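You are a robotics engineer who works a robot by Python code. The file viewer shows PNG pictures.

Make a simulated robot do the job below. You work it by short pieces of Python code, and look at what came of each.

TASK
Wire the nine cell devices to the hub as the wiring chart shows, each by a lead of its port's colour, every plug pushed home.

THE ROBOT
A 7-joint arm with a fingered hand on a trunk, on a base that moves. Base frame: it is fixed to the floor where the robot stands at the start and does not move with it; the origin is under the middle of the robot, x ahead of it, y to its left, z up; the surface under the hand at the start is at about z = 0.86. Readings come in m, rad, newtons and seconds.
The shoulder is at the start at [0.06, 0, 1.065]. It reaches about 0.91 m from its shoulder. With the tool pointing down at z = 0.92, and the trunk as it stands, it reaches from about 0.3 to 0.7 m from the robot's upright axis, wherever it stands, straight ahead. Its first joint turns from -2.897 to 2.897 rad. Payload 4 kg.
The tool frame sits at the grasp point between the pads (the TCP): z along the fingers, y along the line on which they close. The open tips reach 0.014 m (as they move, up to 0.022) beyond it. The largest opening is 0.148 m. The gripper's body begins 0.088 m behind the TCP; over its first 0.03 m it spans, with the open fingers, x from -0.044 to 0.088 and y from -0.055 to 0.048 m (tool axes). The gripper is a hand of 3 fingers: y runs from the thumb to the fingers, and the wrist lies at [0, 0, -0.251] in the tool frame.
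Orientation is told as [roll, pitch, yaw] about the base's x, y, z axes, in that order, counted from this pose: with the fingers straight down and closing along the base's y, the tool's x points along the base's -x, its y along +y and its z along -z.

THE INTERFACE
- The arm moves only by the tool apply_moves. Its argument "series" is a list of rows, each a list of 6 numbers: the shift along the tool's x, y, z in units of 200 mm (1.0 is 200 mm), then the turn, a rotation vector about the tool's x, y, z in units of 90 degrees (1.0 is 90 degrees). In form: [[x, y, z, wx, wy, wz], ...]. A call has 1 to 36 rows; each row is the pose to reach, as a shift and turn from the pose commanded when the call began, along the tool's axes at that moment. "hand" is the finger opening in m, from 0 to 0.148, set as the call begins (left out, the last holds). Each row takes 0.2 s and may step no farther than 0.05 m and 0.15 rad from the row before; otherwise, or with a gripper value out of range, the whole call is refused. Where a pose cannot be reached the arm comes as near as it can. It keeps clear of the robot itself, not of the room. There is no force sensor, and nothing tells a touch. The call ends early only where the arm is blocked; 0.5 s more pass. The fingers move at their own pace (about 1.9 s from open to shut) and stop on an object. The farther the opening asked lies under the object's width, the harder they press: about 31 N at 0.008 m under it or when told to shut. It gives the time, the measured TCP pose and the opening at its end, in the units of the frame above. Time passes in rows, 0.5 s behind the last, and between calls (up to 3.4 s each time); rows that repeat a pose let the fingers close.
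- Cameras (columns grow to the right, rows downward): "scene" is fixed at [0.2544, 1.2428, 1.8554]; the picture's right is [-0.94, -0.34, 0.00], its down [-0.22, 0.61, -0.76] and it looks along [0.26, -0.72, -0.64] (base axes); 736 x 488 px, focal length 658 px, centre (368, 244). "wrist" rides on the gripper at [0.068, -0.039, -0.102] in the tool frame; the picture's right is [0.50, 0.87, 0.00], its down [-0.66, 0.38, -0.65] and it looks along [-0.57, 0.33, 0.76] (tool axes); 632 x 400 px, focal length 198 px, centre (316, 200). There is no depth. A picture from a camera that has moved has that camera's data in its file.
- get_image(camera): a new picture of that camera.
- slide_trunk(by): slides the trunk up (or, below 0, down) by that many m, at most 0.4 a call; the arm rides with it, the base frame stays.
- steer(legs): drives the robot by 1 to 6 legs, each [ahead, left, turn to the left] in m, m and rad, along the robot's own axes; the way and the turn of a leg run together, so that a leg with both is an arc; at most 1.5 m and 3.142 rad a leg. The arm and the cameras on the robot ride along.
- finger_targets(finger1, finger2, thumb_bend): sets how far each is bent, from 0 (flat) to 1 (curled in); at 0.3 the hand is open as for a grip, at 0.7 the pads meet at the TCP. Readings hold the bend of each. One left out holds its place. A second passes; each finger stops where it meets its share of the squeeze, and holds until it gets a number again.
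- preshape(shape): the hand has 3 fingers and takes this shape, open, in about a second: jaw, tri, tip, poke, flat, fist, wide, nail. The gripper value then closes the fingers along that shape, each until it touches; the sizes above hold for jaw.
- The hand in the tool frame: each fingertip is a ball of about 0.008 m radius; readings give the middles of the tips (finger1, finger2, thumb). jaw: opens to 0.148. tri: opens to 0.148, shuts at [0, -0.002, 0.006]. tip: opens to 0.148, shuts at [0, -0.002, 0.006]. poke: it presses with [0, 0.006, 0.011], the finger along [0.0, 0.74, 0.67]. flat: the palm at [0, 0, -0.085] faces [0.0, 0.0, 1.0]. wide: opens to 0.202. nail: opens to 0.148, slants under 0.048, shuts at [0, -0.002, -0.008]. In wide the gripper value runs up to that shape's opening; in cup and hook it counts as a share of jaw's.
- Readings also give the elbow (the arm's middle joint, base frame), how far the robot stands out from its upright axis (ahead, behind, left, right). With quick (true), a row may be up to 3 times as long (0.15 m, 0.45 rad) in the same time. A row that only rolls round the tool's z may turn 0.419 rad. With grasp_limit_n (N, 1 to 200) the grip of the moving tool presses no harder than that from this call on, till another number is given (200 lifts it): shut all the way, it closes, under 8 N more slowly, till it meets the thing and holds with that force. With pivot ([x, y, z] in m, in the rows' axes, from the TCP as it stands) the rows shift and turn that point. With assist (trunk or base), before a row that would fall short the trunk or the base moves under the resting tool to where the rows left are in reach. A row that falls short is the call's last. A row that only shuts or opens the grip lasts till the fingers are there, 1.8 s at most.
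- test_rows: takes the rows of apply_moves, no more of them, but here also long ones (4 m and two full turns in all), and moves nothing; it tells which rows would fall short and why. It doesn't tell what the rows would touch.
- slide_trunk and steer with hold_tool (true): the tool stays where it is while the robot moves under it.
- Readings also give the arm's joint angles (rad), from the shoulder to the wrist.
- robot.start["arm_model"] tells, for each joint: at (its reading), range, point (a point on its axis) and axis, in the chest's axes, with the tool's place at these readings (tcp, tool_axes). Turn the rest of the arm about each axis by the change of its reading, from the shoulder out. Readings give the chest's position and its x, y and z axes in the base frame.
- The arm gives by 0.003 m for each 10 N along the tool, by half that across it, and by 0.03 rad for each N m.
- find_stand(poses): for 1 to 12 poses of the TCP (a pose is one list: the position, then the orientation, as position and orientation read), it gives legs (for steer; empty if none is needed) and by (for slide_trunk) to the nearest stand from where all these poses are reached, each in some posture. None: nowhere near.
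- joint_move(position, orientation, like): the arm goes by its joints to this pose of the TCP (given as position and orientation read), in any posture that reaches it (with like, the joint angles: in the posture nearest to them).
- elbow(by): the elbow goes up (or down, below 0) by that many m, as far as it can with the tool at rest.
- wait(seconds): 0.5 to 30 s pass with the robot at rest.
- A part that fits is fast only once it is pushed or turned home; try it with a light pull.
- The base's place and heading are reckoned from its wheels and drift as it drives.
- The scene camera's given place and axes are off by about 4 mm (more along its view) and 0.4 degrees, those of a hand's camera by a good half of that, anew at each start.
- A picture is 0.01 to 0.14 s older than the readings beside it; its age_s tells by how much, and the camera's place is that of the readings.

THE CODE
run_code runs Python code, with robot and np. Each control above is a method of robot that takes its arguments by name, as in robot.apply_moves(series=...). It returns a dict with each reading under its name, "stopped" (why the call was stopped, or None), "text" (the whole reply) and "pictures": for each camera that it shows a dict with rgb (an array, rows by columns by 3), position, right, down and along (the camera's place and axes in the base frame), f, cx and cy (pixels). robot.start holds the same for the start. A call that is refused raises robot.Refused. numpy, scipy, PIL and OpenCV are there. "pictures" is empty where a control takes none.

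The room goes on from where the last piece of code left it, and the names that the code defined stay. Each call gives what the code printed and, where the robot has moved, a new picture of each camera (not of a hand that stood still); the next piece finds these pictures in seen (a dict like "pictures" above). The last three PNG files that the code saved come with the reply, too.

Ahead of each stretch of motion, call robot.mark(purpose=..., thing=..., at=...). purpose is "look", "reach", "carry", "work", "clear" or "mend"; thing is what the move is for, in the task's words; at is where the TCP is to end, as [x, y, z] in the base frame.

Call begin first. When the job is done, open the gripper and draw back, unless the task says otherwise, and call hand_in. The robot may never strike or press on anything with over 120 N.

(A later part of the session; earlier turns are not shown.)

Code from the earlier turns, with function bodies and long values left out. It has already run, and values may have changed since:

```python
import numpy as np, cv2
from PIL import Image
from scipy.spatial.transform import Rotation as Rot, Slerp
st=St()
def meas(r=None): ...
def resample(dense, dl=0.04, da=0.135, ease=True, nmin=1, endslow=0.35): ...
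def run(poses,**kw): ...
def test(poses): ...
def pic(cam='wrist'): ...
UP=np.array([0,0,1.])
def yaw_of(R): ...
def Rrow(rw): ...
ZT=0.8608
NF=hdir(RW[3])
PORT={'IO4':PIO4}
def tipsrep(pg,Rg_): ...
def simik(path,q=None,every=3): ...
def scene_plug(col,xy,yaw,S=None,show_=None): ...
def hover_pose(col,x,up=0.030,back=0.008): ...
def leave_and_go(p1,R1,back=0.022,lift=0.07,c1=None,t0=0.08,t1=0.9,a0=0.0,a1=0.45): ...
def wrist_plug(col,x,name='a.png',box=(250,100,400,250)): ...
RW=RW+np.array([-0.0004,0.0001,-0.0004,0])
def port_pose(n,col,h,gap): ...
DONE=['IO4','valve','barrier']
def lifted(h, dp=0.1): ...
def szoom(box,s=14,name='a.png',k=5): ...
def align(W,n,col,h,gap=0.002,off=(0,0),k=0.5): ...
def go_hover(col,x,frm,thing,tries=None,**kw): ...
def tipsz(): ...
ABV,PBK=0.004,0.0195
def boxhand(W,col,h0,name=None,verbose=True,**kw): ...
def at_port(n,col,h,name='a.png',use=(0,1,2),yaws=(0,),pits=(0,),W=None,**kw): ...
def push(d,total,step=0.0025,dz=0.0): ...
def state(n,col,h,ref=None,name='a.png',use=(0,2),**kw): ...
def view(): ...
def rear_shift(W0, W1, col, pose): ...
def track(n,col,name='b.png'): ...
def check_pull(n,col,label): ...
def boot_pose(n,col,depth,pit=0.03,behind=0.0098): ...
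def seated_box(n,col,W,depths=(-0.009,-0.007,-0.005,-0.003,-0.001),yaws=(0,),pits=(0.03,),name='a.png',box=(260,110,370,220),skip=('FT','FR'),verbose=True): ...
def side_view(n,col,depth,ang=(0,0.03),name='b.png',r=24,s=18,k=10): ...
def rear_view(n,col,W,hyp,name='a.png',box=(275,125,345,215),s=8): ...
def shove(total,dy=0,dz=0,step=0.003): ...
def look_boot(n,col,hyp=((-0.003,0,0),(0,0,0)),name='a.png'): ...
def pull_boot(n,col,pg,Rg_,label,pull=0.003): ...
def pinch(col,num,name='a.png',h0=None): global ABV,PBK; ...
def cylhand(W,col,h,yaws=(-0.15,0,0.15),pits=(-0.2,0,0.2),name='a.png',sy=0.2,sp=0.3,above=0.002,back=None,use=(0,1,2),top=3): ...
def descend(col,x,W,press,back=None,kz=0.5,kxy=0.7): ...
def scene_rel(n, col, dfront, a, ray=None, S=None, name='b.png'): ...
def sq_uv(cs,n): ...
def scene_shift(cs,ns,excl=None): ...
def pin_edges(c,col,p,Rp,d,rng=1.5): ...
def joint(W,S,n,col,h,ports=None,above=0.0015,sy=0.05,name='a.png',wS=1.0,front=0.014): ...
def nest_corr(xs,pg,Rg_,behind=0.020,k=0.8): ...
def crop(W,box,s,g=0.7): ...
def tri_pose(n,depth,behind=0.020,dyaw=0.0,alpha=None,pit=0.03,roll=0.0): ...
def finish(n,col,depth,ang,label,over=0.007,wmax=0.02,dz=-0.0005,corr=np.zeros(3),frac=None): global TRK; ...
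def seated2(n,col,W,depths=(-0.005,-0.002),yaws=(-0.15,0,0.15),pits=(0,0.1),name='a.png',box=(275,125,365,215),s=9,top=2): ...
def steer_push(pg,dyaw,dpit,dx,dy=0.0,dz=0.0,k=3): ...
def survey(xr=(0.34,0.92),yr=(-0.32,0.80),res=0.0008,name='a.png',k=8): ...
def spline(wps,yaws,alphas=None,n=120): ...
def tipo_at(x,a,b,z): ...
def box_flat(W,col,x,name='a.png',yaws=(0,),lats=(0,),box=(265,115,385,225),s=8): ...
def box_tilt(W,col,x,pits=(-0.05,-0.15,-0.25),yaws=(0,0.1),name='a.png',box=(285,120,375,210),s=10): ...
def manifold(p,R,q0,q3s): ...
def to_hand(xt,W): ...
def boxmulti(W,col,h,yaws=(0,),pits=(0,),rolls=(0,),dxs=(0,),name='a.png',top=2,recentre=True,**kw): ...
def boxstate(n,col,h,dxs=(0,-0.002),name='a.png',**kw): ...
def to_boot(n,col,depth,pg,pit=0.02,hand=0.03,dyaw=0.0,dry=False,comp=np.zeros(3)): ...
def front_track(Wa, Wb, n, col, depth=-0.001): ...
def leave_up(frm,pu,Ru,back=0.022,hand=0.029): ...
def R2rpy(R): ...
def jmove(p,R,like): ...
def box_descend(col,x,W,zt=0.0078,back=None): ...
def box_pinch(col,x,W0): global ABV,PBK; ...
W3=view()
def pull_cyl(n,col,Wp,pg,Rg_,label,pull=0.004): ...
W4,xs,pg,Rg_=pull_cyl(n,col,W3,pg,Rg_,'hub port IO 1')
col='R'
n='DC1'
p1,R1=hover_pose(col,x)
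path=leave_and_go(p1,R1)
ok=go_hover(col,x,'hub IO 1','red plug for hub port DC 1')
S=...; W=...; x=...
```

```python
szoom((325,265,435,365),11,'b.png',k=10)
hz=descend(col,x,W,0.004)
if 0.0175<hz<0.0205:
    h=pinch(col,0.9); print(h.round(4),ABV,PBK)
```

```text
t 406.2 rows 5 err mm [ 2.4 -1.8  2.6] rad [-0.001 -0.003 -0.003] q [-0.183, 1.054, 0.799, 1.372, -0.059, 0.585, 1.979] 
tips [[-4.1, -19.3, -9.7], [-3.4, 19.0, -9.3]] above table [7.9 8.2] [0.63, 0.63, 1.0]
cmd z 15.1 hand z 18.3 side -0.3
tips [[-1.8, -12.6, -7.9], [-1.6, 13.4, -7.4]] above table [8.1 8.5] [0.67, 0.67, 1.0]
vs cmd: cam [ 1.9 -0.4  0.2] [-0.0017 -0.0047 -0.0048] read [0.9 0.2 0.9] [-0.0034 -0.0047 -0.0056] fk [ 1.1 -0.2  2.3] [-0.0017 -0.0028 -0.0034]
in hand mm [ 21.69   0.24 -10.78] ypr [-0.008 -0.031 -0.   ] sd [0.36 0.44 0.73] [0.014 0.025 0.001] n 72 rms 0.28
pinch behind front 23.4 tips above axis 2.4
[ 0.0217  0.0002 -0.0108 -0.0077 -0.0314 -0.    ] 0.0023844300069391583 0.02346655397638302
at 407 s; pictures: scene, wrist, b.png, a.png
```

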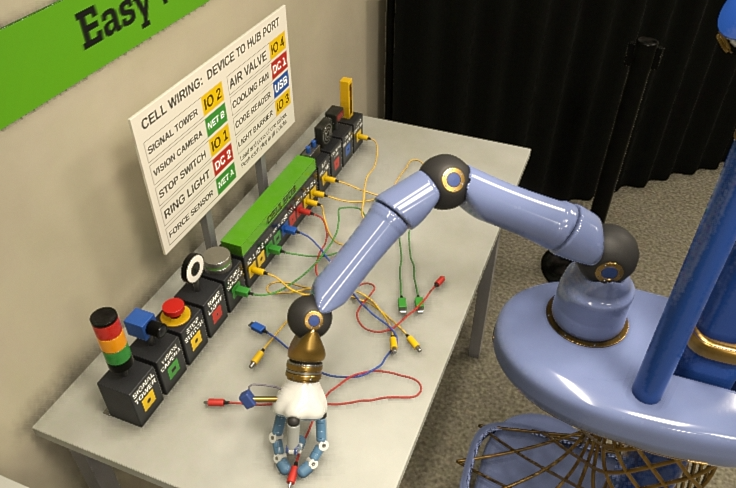

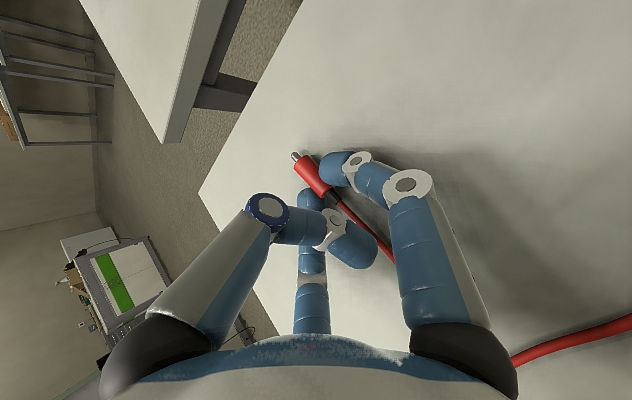

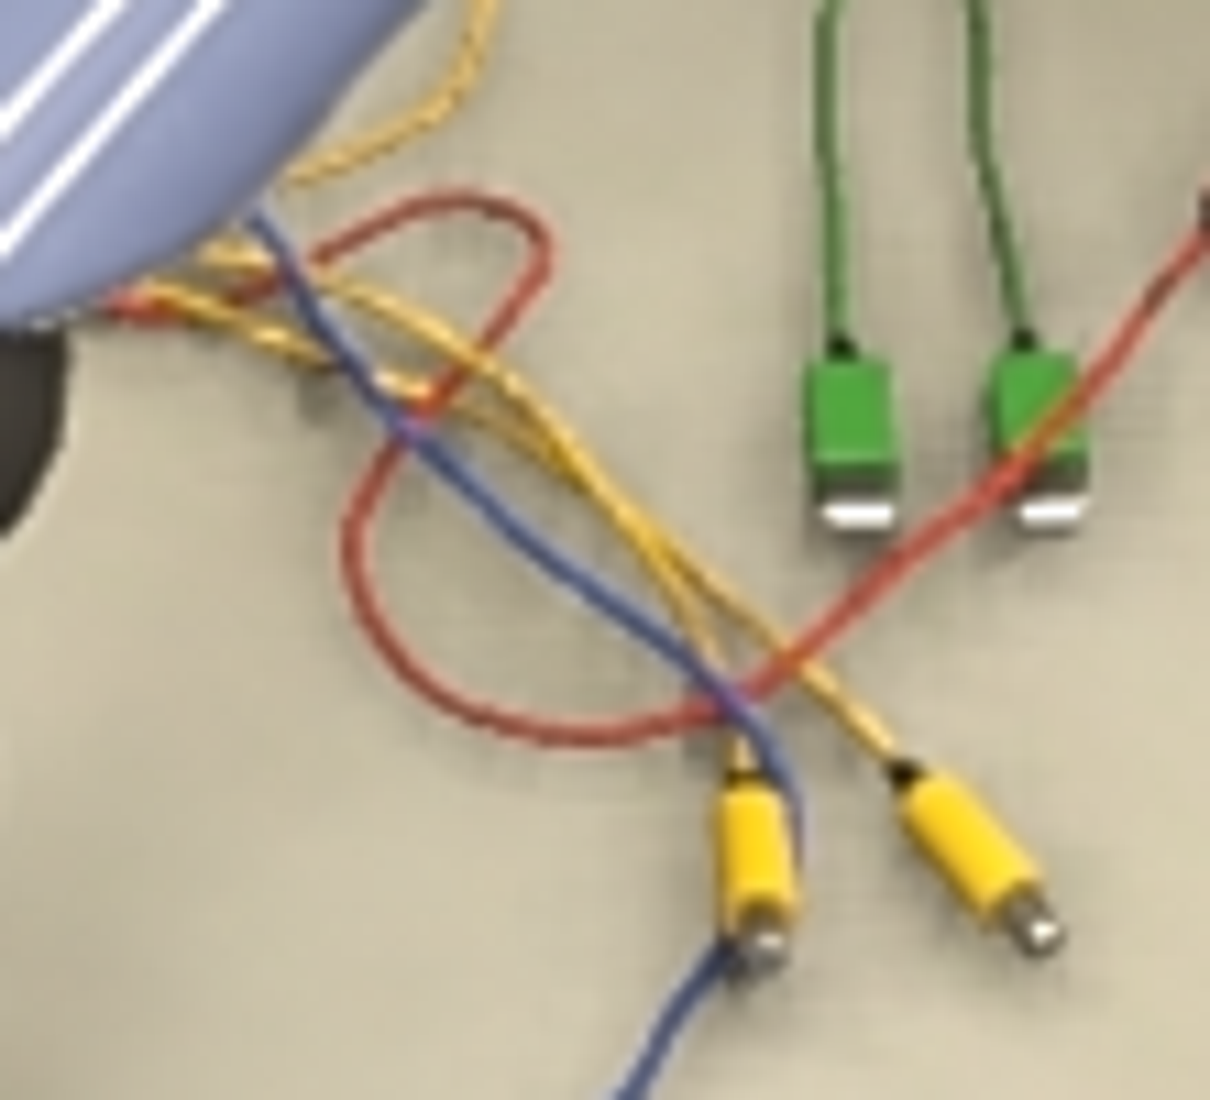

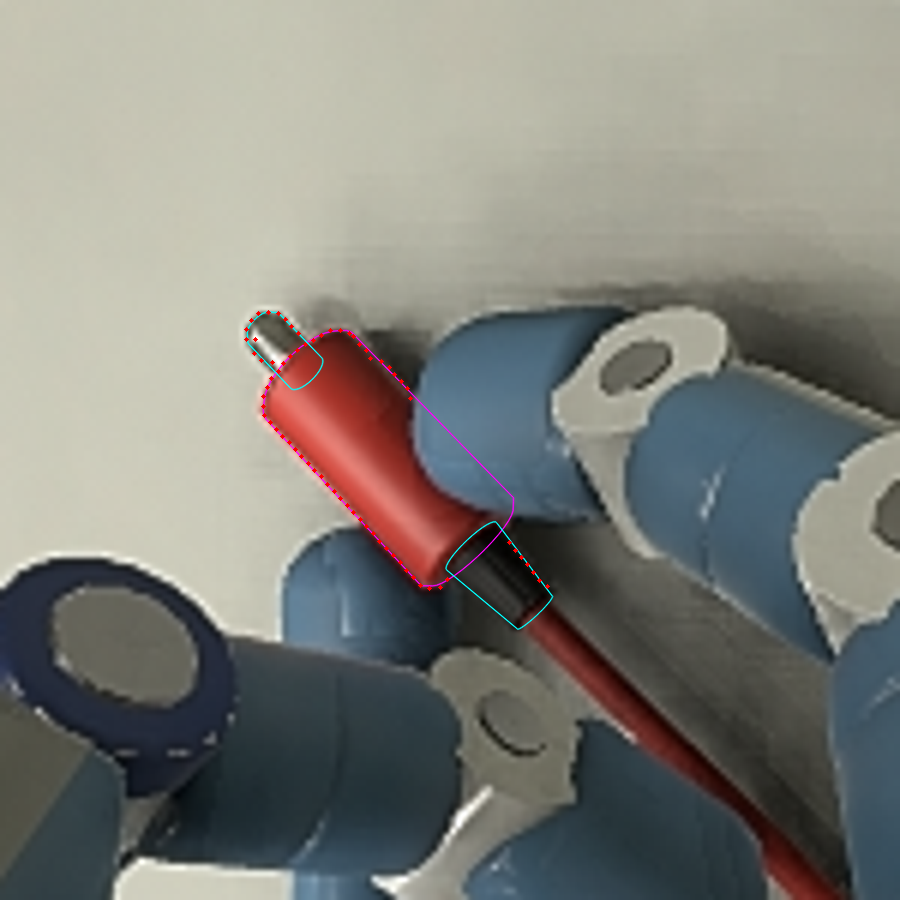

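```python
hl=lifted(h,0.08)
p1,R1=port_pose(n,col,hl,0.013)
wps=[np.array([0.575,0.70,ZT+0.075]),np.array([0.62,0.56,ZT+0.125]),np.array([0.675,0.38,ZT+0.125]),np.array([0.735,0.215,ZT+0.095]),p1-0.022*NF+0.010*UP+[0,0.004,0],p1]
path=resample(spline(wps,[1.62,0.75,0.05,-0.10,-0.05,yaw_of(R1)],[None,None,R1,R1,R1,R1]),endslow=0.25)
r=test(path+[(p1+0.02*NF,R1)]); simik(path,every=3); print(len(path))
if 'every row is in reach' in r['text']:
    robot.mark(purpose='carry',thing='red plug to hub port DC 1',at=p1.tolist())
    run(path); tipsz()
    W=view(); h,E=cylhand(W,col,hl); S=pic('scene'); h,d,a=joint(W,S,n,col,h,wS=0); survey(name='b.png')
```

```text
every row is in reach
fingertips at the last pose, as now bent (base frame): [[0.811, 0.144, 0.904], [0.812, 0.17, 0.904], [0.768, 0.158, 0.926]]
0 [-0.16  1.01  0.81  1.41 -0.05  0.59  1.99] 0.0
3 [-0.01  0.71  0.78  1.7   0.08  0.41  2.21] 0.0
6 [-0.07  0.48  0.6   1.9   0.19  0.21  2.49] 0.0
9 [-0.41  0.32  0.12  2.    0.19  0.14  2.86] 0.0
12 [-1.06  0.37 -0.73  2.01  0.49  0.23  2.92] 0.0
15 [-0.9   0.43 -0.8   1.98  0.61  0.29  2.84] 0.0
18 [-0.46  0.49 -0.58  1.89  0.76  0.28  2.58] 0.0
21 [-0.07  0.68 -0.31  1.66  0.9   0.32  2.26] 0.0
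22 [-0.07  0.71 -0.32  1.62  0.89  0.33  2.27] 0.0
23
t 412.2 rows 23 err mm [-2.7  0.1 -0.2] rad [ 0.003  0.001 -0.003] q [-0.176, 0.726, -0.475, 1.627, 1.077, 0.398, 2.149] 
tips [[-2.4, -11.8, -8.8], [-2.1, 11.4, -8.8]] above table [41.7 41.8] [0.67, 0.67, 1.0]
in hand 47.3 74 [ 20.5  -0.9 -11.7] [-0.035 -0.012] sd [0.4 0.8 1.3] [0.04  0.067] pinch [-22.8  -0.1   2.7]
in hand 47.3 74 [ 20.5  -0.8 -11.9] [-0.031 -0.018] sd [0.4 0.8 1.3] [0.04  0.067] pinch [-22.9  -0.1   2.7]
in hand 46.8 74 [ 20.5  -0.8 -11.9] [-0.032 -0.018] sd [0.4 0.8 1.3] [0.04  0.067] pinch [-22.9  -0.1   2.7]
joint [ 20.3  -1.6 -10.5] [-0.056  0.026 -0.    -0.19 ] sd [0.3 0.5 0.8] [0.017 0.029 0.001 0.106] pinch [-22.6   0.1   2.2] scene shift px [ 0.12 -0.88  0.6 ] n 82 110
tip vs hole mm (in,left,up) [-16.38  -1.37  -0.46] body front [-24.79  -0.97  -0.29] yaw,pitch,roll [-0.049 -0.019 -0.001]
at 412 s; pictures: scene, wrist, a.png, b.png
```

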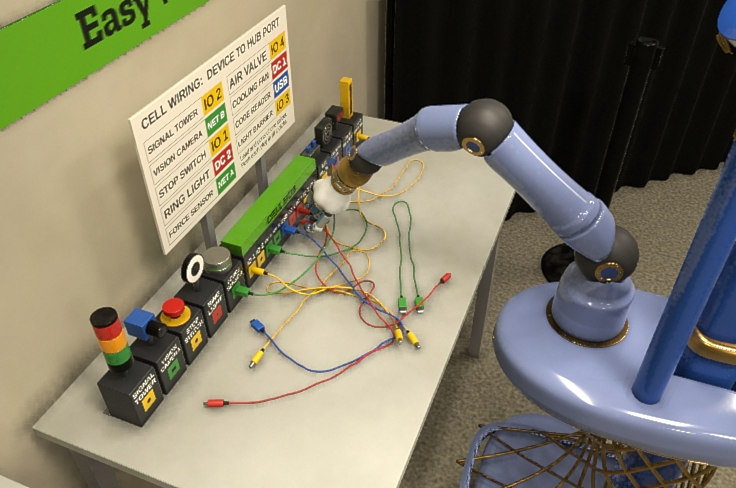

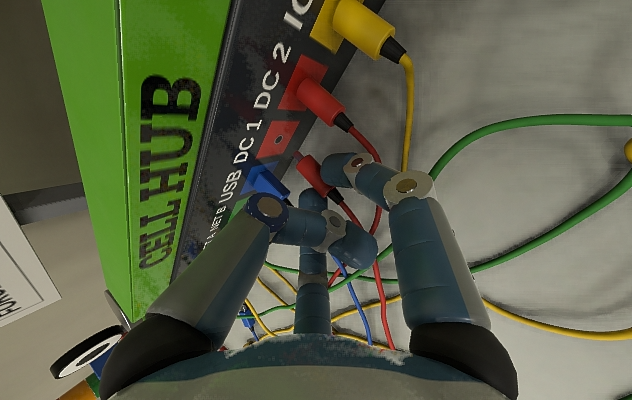

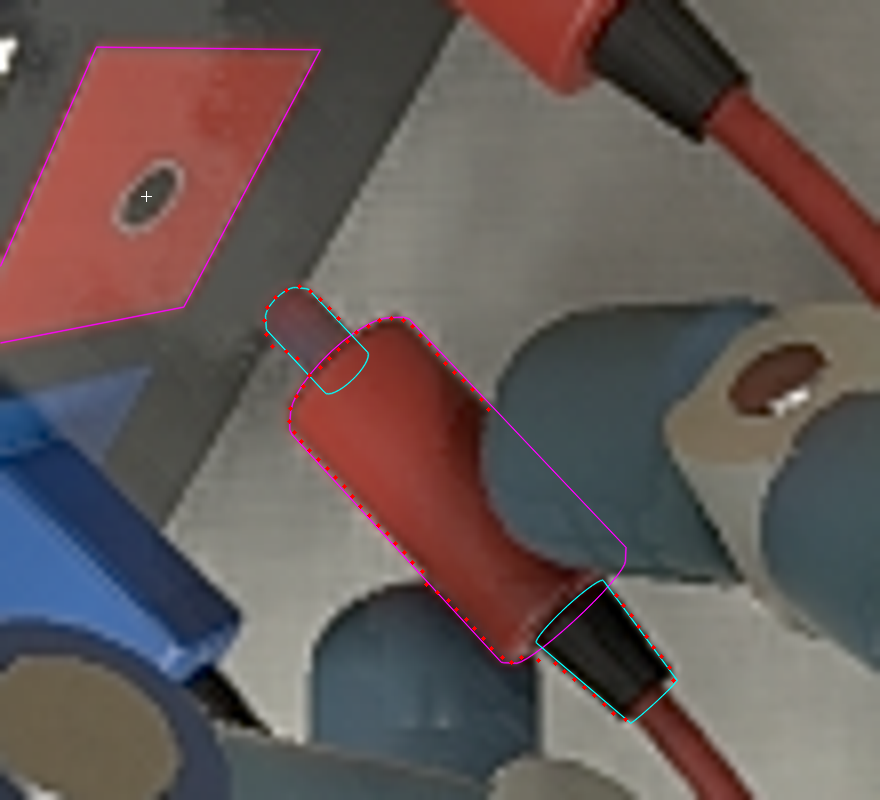

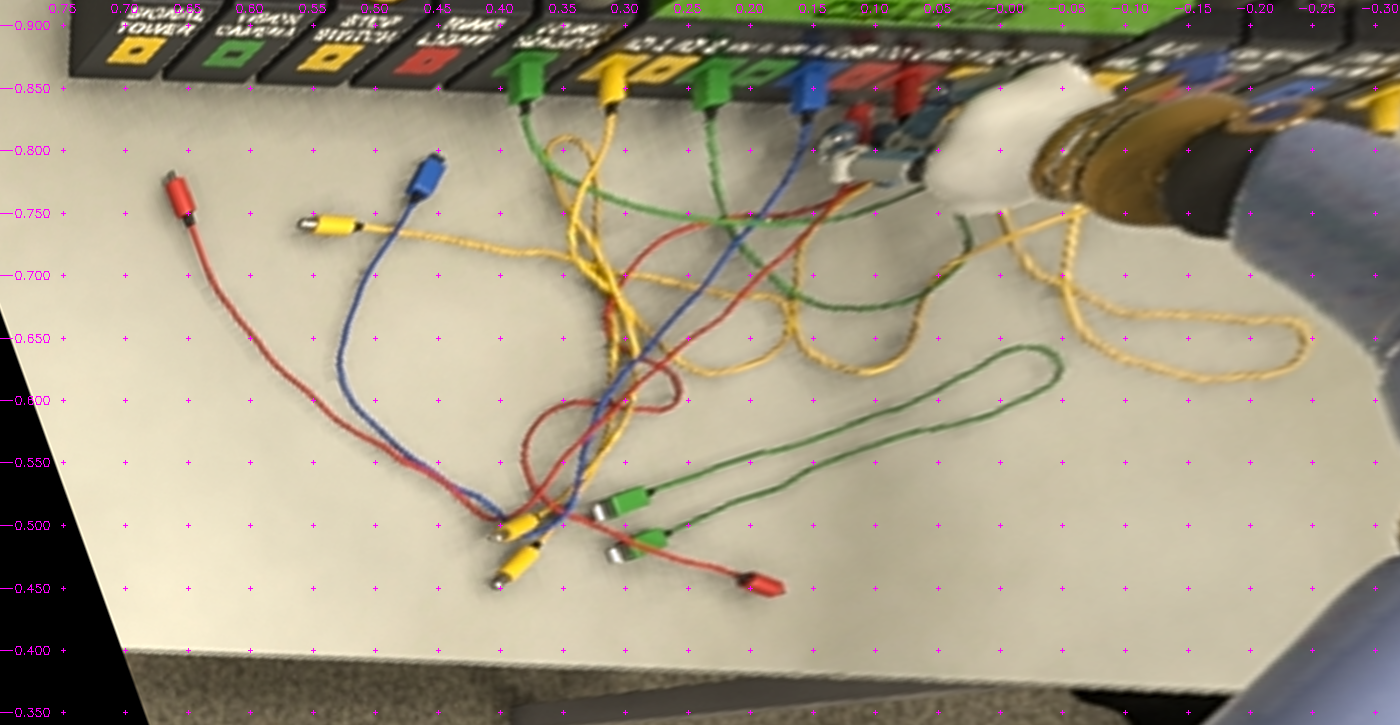

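```python
h=h*0.6+0.4*np.array([0.0205,-0.0008,-0.0119,-0.031,-0.018,0])
align(W,n,col,h,gap=0.0025)
W=view(); h0,E=cylhand(W,col,h,yaws=(0,),pits=(0,),top=1); S=pic('scene'); S['rgb']=np.mean([pic('scene')['rgb'] for _ in range(6)],0).round().astype(np.uint8)
h1,d1,a1=joint(W,S,n,col,h0,wS=1); h,d,a=joint(W,S,n,col,h0,wS=0); tipsz()
```

```text
t 413.3 rows 3 err mm [-0.5  1.  -0.5] rad [-0.001 -0.004 -0.002] q [-0.11, 0.738, -0.398, 1.6, 1.136, 0.368, 2.037] 
in hand 41.6 69 [ 20.1  -1.4 -10.9] [-0.066  0.037] sd [0.3 0.7 1.1] [0.032 0.053] pinch [-22.3  -0.3   2.9]
joint [19.6 -2.5 -9.1] [-0.029 -0.03   0.    -0.33 ] sd [0.2 0.2 0.4] [0.016 0.027 0.001 0.099] pinch [-21.9   1.6  -0.3] scene shift px [ 0.27 -0.21  1.12] n 80 88
tip vs hole mm (in,left,up) [-2.58 -0.31  0.69] body front [-10.99  -0.45   1.  ] yaw,pitch,roll [ 0.018 -0.036  0.001]
joint [ 20.2  -1.6 -10.7] [-0.062  0.027 -0.    -0.189] sd [0.4 0.5 0.8] [0.019 0.032 0.001 0.107] pinch [-22.4  -0.    2.5] scene shift px [ 0.27 -0.21  1.12] n 80 88
tip vs hole mm (in,left,up) [-2.01  0.35 -0.39] body front [-10.43   0.48  -0.57] yaw,pitch,roll [-0.015  0.021  0.001]
tips [[-2.4, -11.8, -8.8], [-2.1, 11.4, -8.8]] above table [41.3 41.3] [0.67, 0.67, 1.0]
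at 413 s; pictures: scene, wrist, a.png, b.png
```

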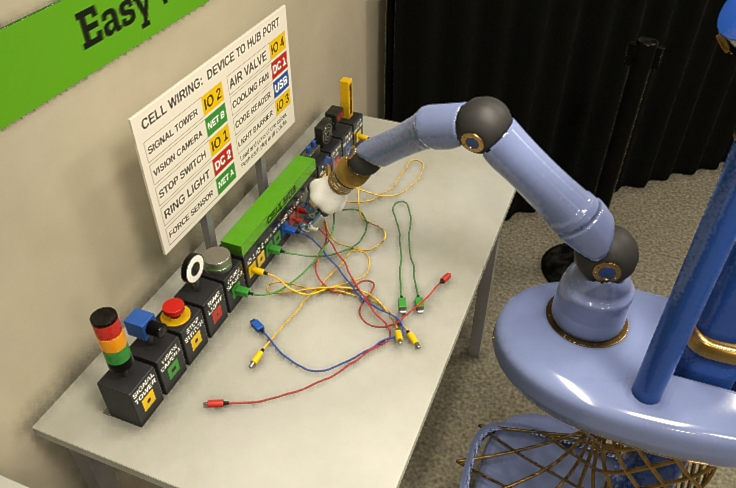

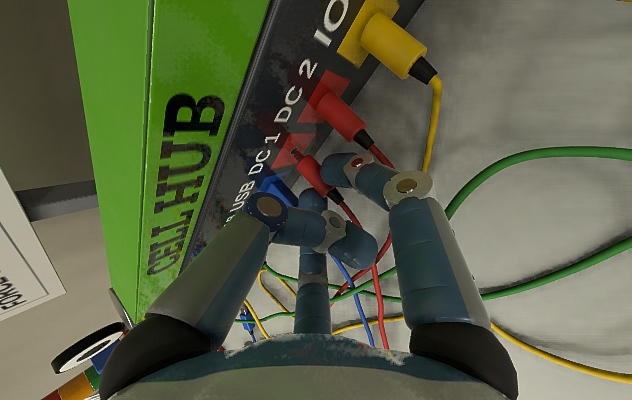

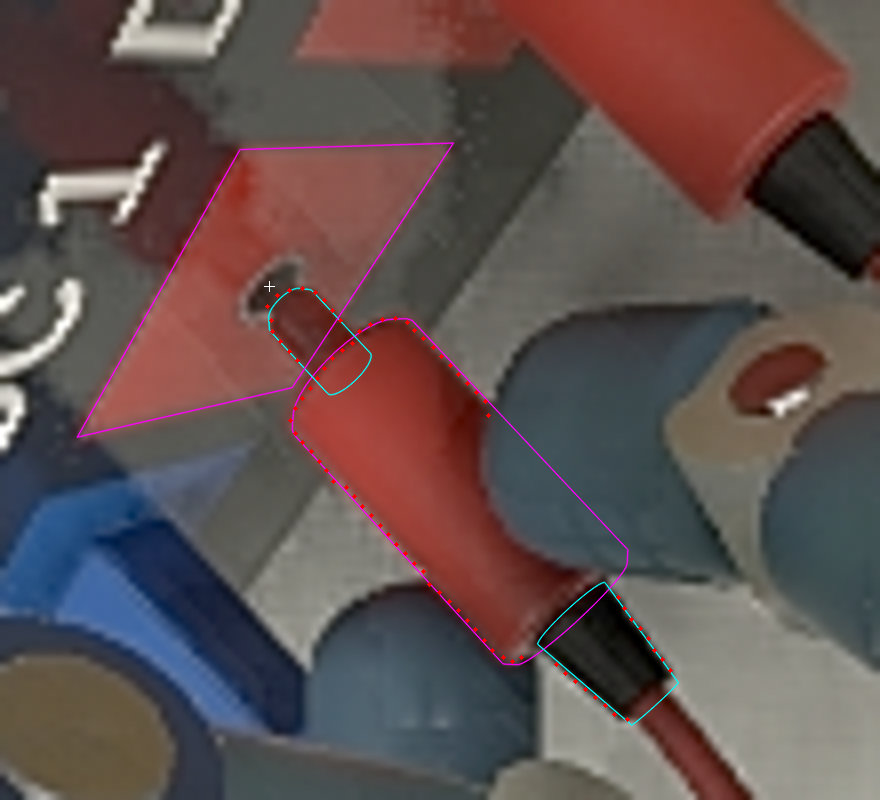

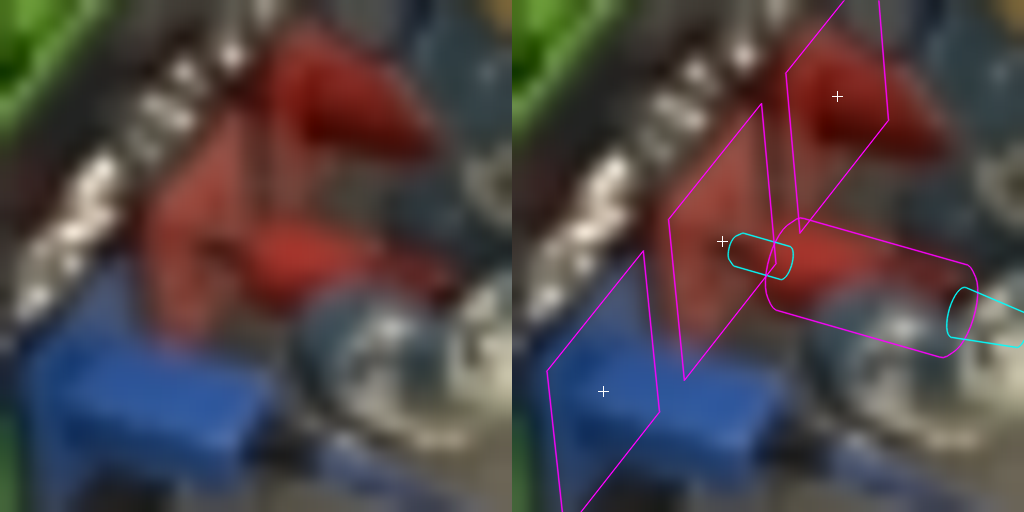

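```python
robot.mark(purpose='work',thing='push the red plug into hub port DC 1',at=(st.p+0.009*NF).tolist())
push(np.array([-0.0021,0.0003,-0.0003]),0.0075,step=0.002,dz=0.0003); tipsz()
W=view(); xs,pg,Rg_=seated2(n,col,W,depths=(-0.008,-0.006,-0.004),yaws=(-0.05,0.05),pits=(0,0.1),top=3); tipsrep(pg,Rg_)
```

```text
t 414.6 rows 5 err mm [-2.6 -1.3 -1.1] rad [ 0.002 -0.002 -0.   ] q [-0.113, 0.759, -0.414, 1.566, 1.121, 0.389, 2.063] 
tips [[-3.1, -12.5, -9.4], [-2.4, 11.7, -9.7]] above table [40.7 40.4] [0.67, 0.67, 1.0]
DC1 front -7.0 yaw,pitch [-0.001  0.151] sd 0.3 [0.025 0.042] n 67 score 44.7
DC1 front -7.0 yaw,pitch [0.001 0.151] sd 0.3 [0.024 0.042] n 65 score 44.5
DC1 front -6.9 yaw,pitch [-0.007  0.162] sd 0.3 [0.026 0.044] n 67 score 43.9
tips vs port [[-27.0, -13.1, 0.9], [-27.5, 11.2, 0.6], [-71.7, -2.2, 23.8]] [0.67, 0.67, 1.0] 0.0352
at 415 s; pictures: scene, wrist, a.png
```

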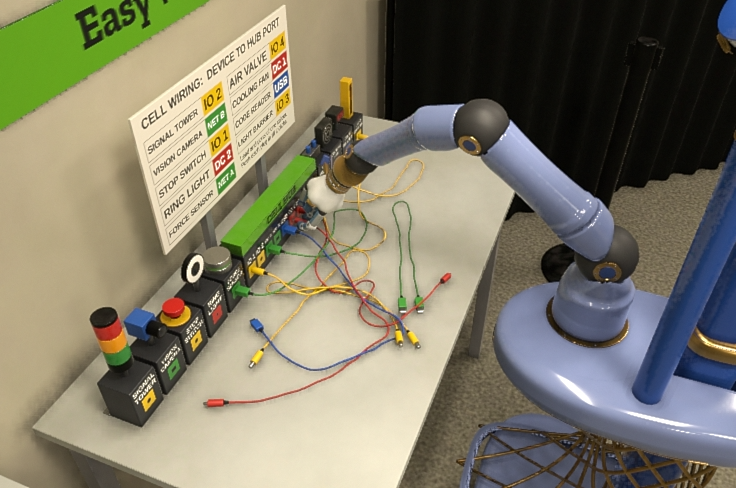

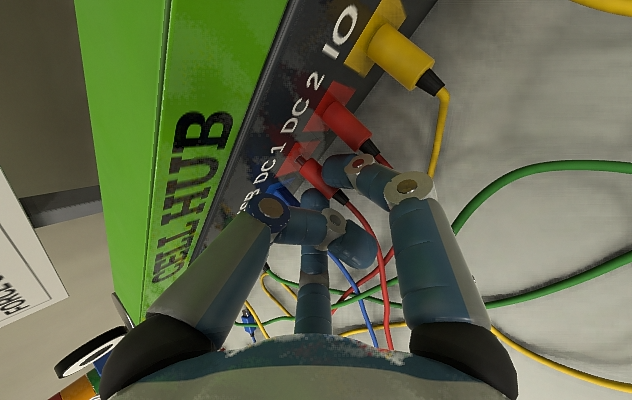

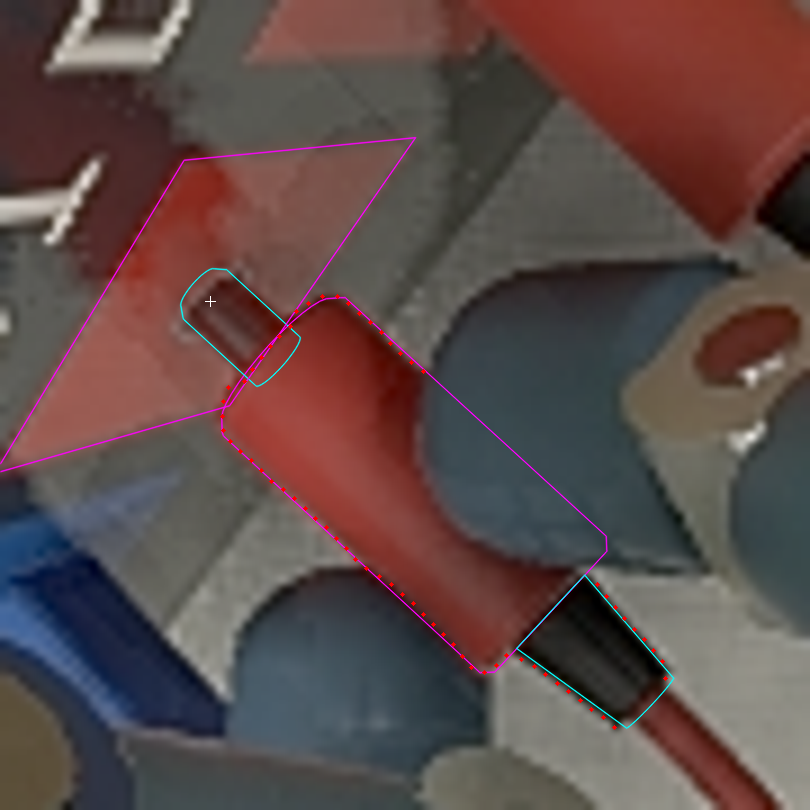

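```python
R0=Rrow(RW)
run([(st.p+R0@np.array(v)*1e-3,st.R) for v in ([-0.3,0.7,1.6],[0.3,1.0,2.6],[1.5,1.0,2.6])]); tipsz()
W=view(); xs,pg,Rg_=seated2(n,col,W,depths=(-0.008,-0.006,-0.004),yaws=(-0.05,0.05),pits=(0,0.1),top=3); tipsrep(pg,Rg_)
```

```text
t 415.7 rows 3 err mm [-0.  -0.7 -0.1] rad [ 2.492 -0.037  1.909] q [-0.124, 0.763, -0.426, 1.553, 1.108, 0.398, 2.086] 
tips [[-2.9, -11.6, -8.3], [-2.8, 9.8, -8.8]] above table [53.2 53. ] [0.67, 0.68, 1.0]
DC1 front -7.2 yaw,pitch [-0.023  0.205] sd 0.2 [0.021 0.037] n 59 score 39.0
DC1 front -7.3 yaw,pitch [-0.012  0.185] sd 0.3 [0.023 0.041] n 57 score 38.1
DC1 front -7.2 yaw,pitch [-0.019  0.198] sd 0.3 [0.022 0.039] n 57 score 37.5
tips vs port [[-23.7, -10.7, 5.2], [-24.6, 10.7, 4.7], [-68.6, -0.7, 26.9]] [0.67, 0.68, 1.0] 0.0351
at 416 s; pictures: scene, wrist, a.png
```

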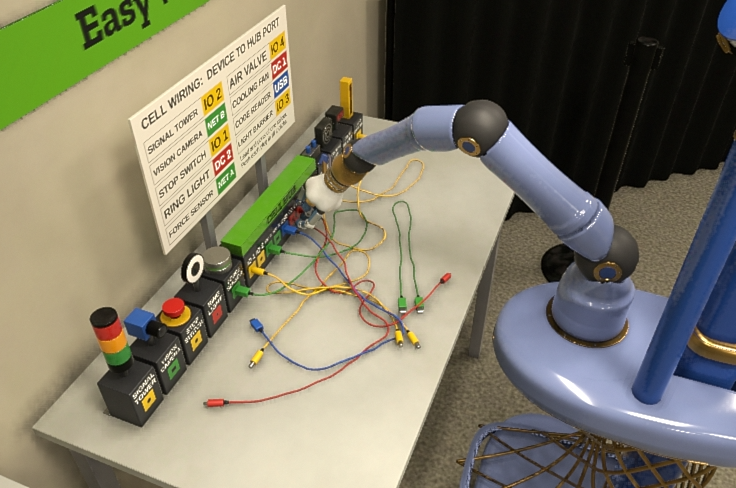

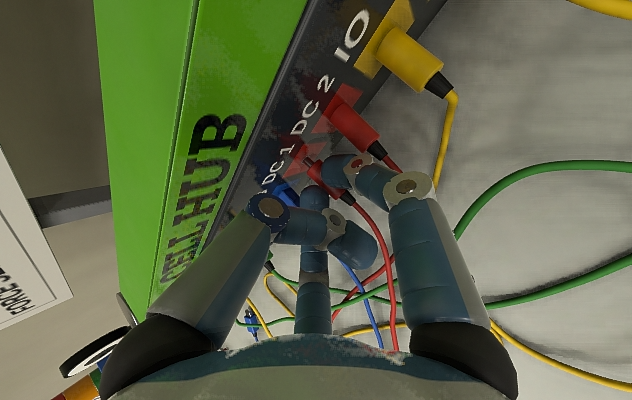

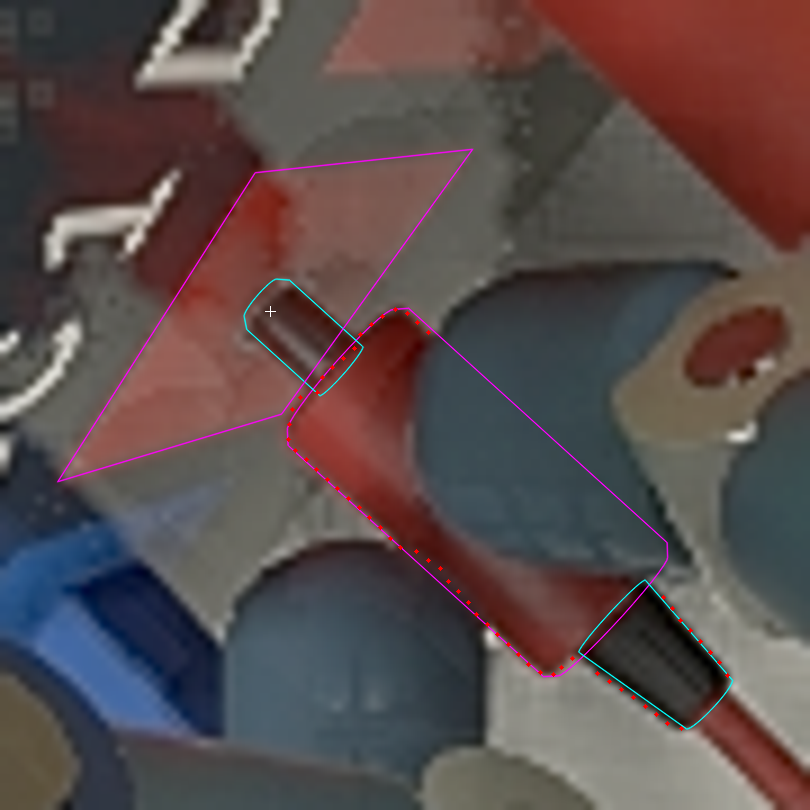

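```python
R0=np.diag([-1.,1,-1])
pm,Rm=meas(); print(Rot.from_matrix(Rm@st.R.T).as_rotvec().round(4))
tipsz(); W=view(); xs,pg,Rg_=seated2(n,col,W,depths=(-0.008,-0.006,-0.004),yaws=(-0.05,0.05),pits=(0,0.1,0.2),top=3); tipsrep(pg,Rg_)
side_view(n,col,xs[0],(xs[1],xs[2]),r=20)
Image.fromarray((255*(W['rgb'][140:215,275:365]/255.)**0.6).astype(np.uint8)).resize((90*11,75*11),Image.BICUBIC).save('c.png')
```

```text
[-0.0015 -0.0046 -0.0014]
tips [[-2.9, -11.6, -8.3], [-2.8, 9.8, -8.8]] above table [45.5 44.9] [0.67, 0.68, 1.0]
DC1 front -7.2 yaw,pitch [-0.022  0.203] sd 0.2 [0.021 0.037] n 58 score 39.1
DC1 front -7.2 yaw,pitch [-0.021  0.201] sd 0.2 [0.021 0.038] n 58 score 38.9
DC1 front -7.3 yaw,pitch [-0.013  0.185] sd 0.3 [0.023 0.041] n 58 score 38.7
tips vs port [[-23.8, -10.7, 5.3], [-24.6, 10.7, 4.8], [-68.6, -0.7, 26.9]] [0.67, 0.68, 1.0] 0.0351
at 416 s; pictures: a.png, b.png, c.png
```

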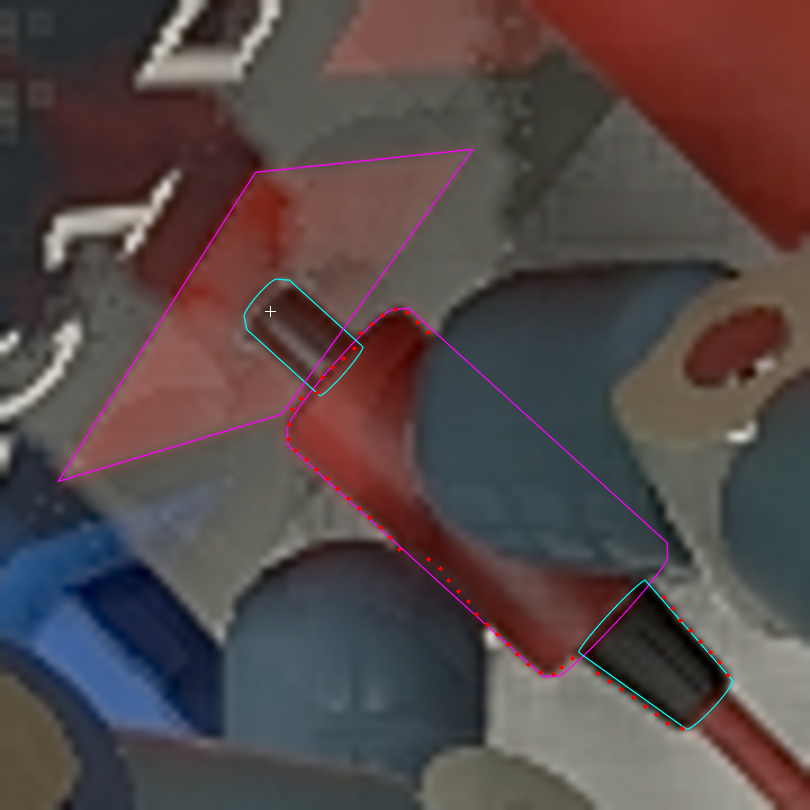

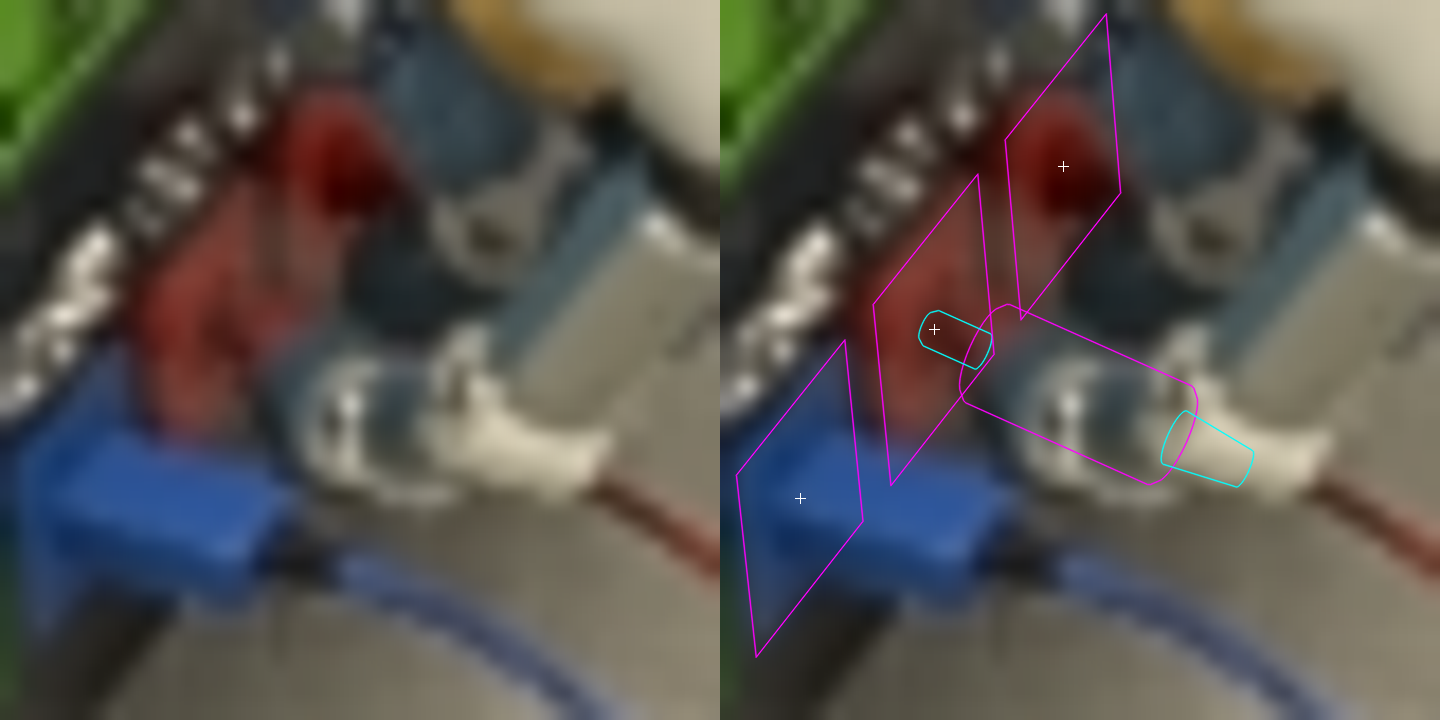

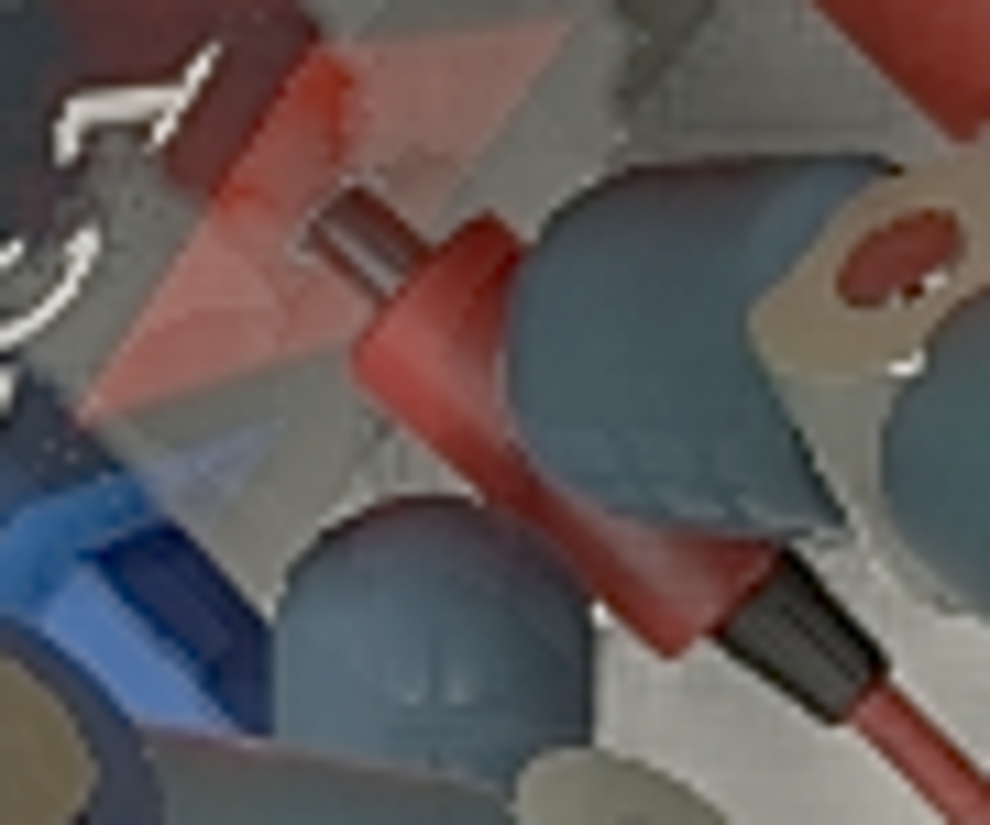

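```python
Rr_=Rrow(RW)
run([(st.p+Rr_@np.array(v)*1e-3,st.R) for v in ([-0.4,0.0,1.0],[-0.6,0.0,2.2],[-0.6,0.0,3.2])]); tipsz()
W=view(); xs,pg,Rg_=seated2(n,col,W,depths=(-0.008,-0.006),yaws=(-0.05,0.05),pits=(0,0.1,0.2),top=3); tipsrep(pg,Rg_)
```

```text
t 416.7 rows 3 err mm [0.1 0.5 1.1] rad [-0.001 -0.005  0.001] q [-0.129, 0.756, -0.433, 1.557, 1.103, 0.401, 2.091] 
tips [[-2.9, -11.6, -8.3], [-1.5, 10.1, -7.4]] above table [49.9 50.7] [0.67, 0.69, 1.0]
DC1 front -7.3 yaw,pitch [-0.021  0.075] sd 0.3 [0.023 0.041] n 59 score 36.3
DC1 front -7.4 yaw,pitch [-0.021  0.075] sd 0.3 [0.023 0.042] n 58 score 36.3
DC1 front -7.3 yaw,pitch [-0.019  0.075] sd 0.3 [0.021 0.038] n 58 score 36.0
tips vs port [[-24.6, -10.8, 8.6], [-24.1, 10.9, 9.4], [-68.3, -1.6, 31.4]] [0.67, 0.69, 1.0] 0.0359
at 417 s; pictures: scene, wrist, a.png
```

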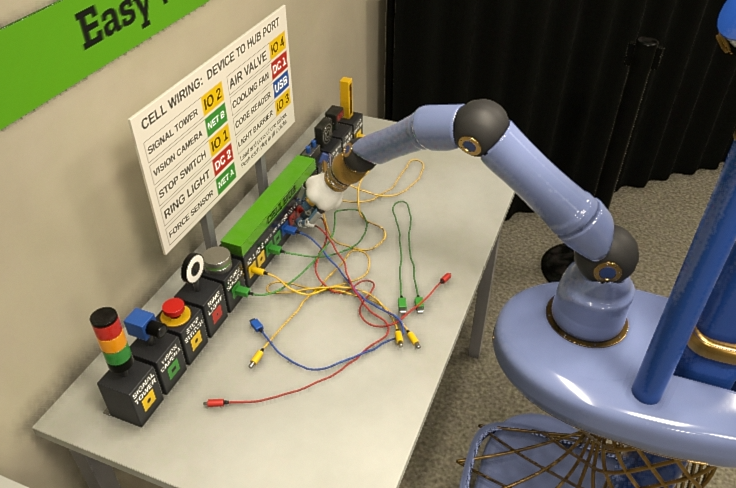

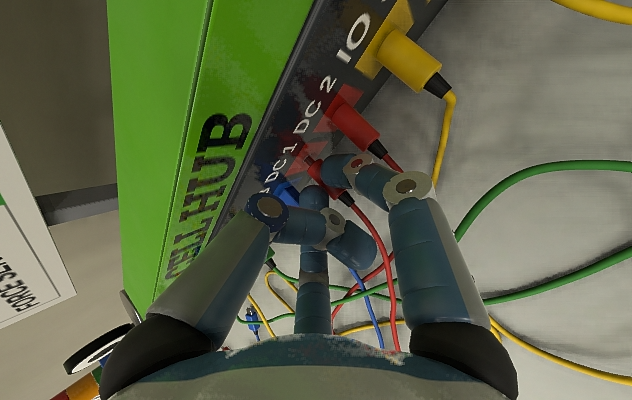

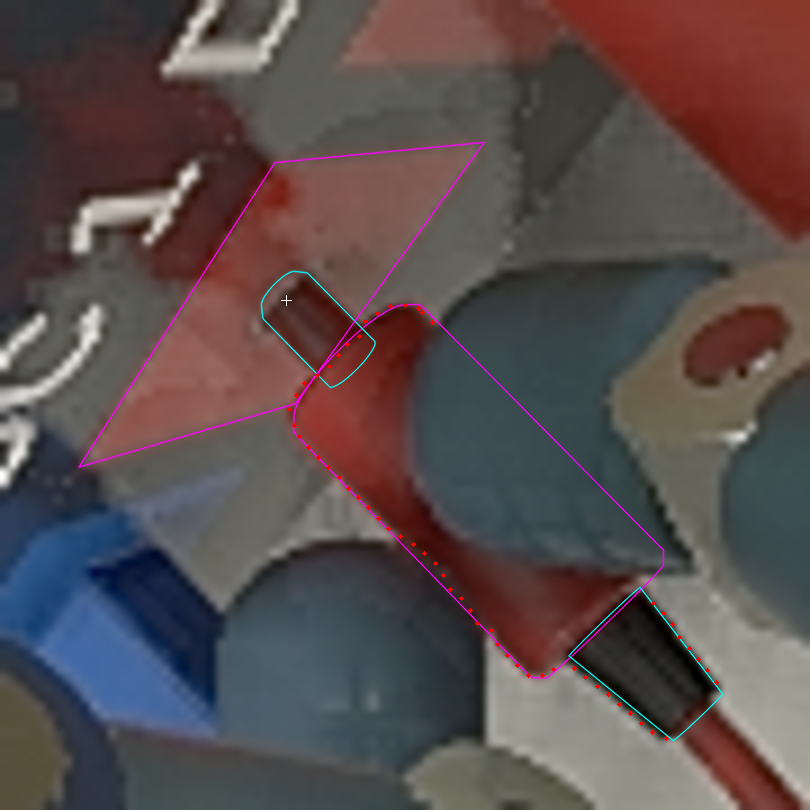

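```python
run([(st.p+Rr_@np.array(v)*1e-3,st.R) for v in ([0.9,0.1,0.2],[1.8,0.2,0.4],[2.6,0.3,0.5])]); tipsz()
W=view(); xs,pg,Rg_=seated2(n,col,W,depths=(-0.008,-0.006,-0.004),yaws=(-0.05,0.05),pits=(0,0.1,0.2),top=3); tipsrep(pg,Rg_)
```

```text
t 417.6 rows 3 err mm [ 0.2  0.3 -0.8] rad [-0.001 -0.005  0.001] q [-0.131, 0.763, -0.436, 1.543, 1.098, 0.407, 2.101] 
tips [[-2.8, -7.5, -6.8], [-2.4, 6.0, -6.0]] above table [49.9 50.7] [0.7, 0.71, 1.0]
DC1 front -8.2 yaw,pitch [-0.093  0.204] sd 0.3 [0.024 0.042] n 31 score 24.0
DC1 front -8.2 yaw,pitch [-0.093  0.205] sd 0.3 [0.024 0.042] n 31 score 23.9
DC1 front -8.2 yaw,pitch [-0.095  0.209] sd 0.3 [0.024 0.041] n 31 score 23.5
tips vs port [[-21.9, -6.6, 10.3], [-22.1, 6.9, 11.0], [-66.5, -0.9, 29.6]] [0.7, 0.71, 1.0] 0.0339
at 418 s; pictures: scene, wrist, a.png
```

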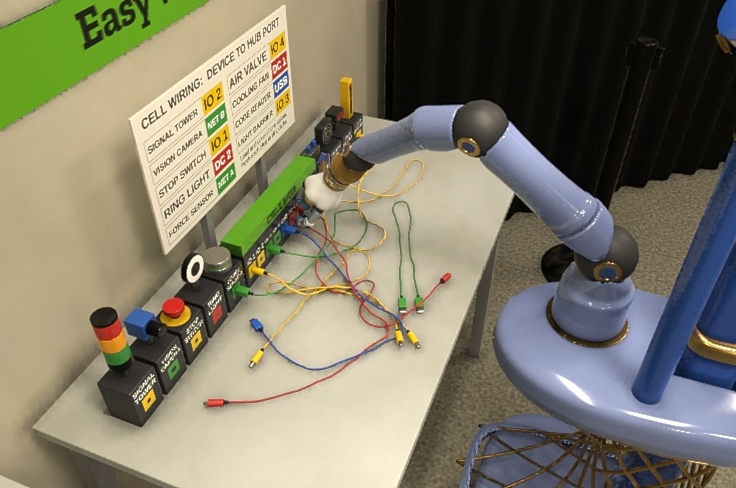

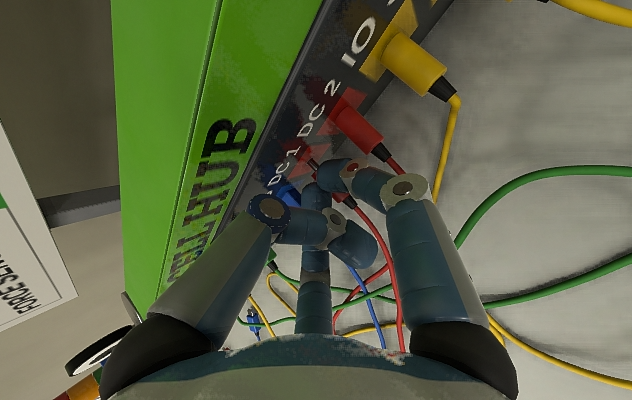

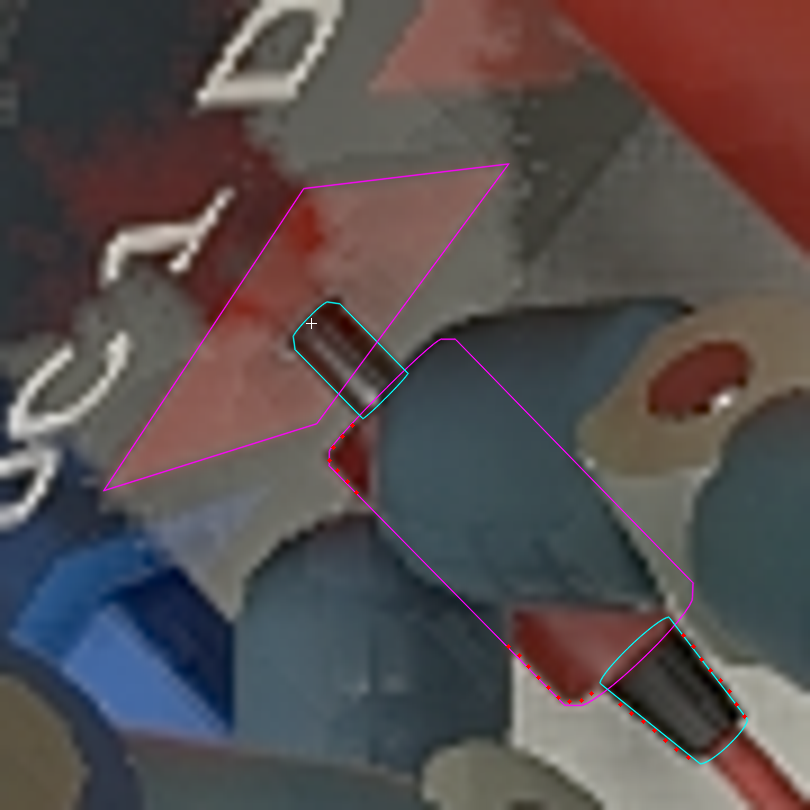

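```python
W=view(); Image.fromarray((255*(W['rgb']/255.)**0.7).astype(np.uint8)).resize((1264,800),Image.BICUBIC).save('a.png')
szoom((265,185,365,275),11,'b.png',k=8)
xs,pg,Rg_=seated2(n,col,W,depths=(-0.008,-0.006,-0.004),yaws=(-0.05,0.05),pits=(0,0.1,0.2),top=3,name='c.png')
```

```text
DC1 front -8.2 yaw,pitch [-0.093  0.204] sd 0.3 [0.024 0.043] n 31 score 23.9
DC1 front -8.2 yaw,pitch [-0.094  0.205] sd 0.3 [0.024 0.043] n 31 score 23.9
DC1 front -8.2 yaw,pitch [-0.094  0.205] sd 0.3 [0.024 0.043] n 31 score 23.9
at 418 s; pictures: a.png, b.png, c.png
```

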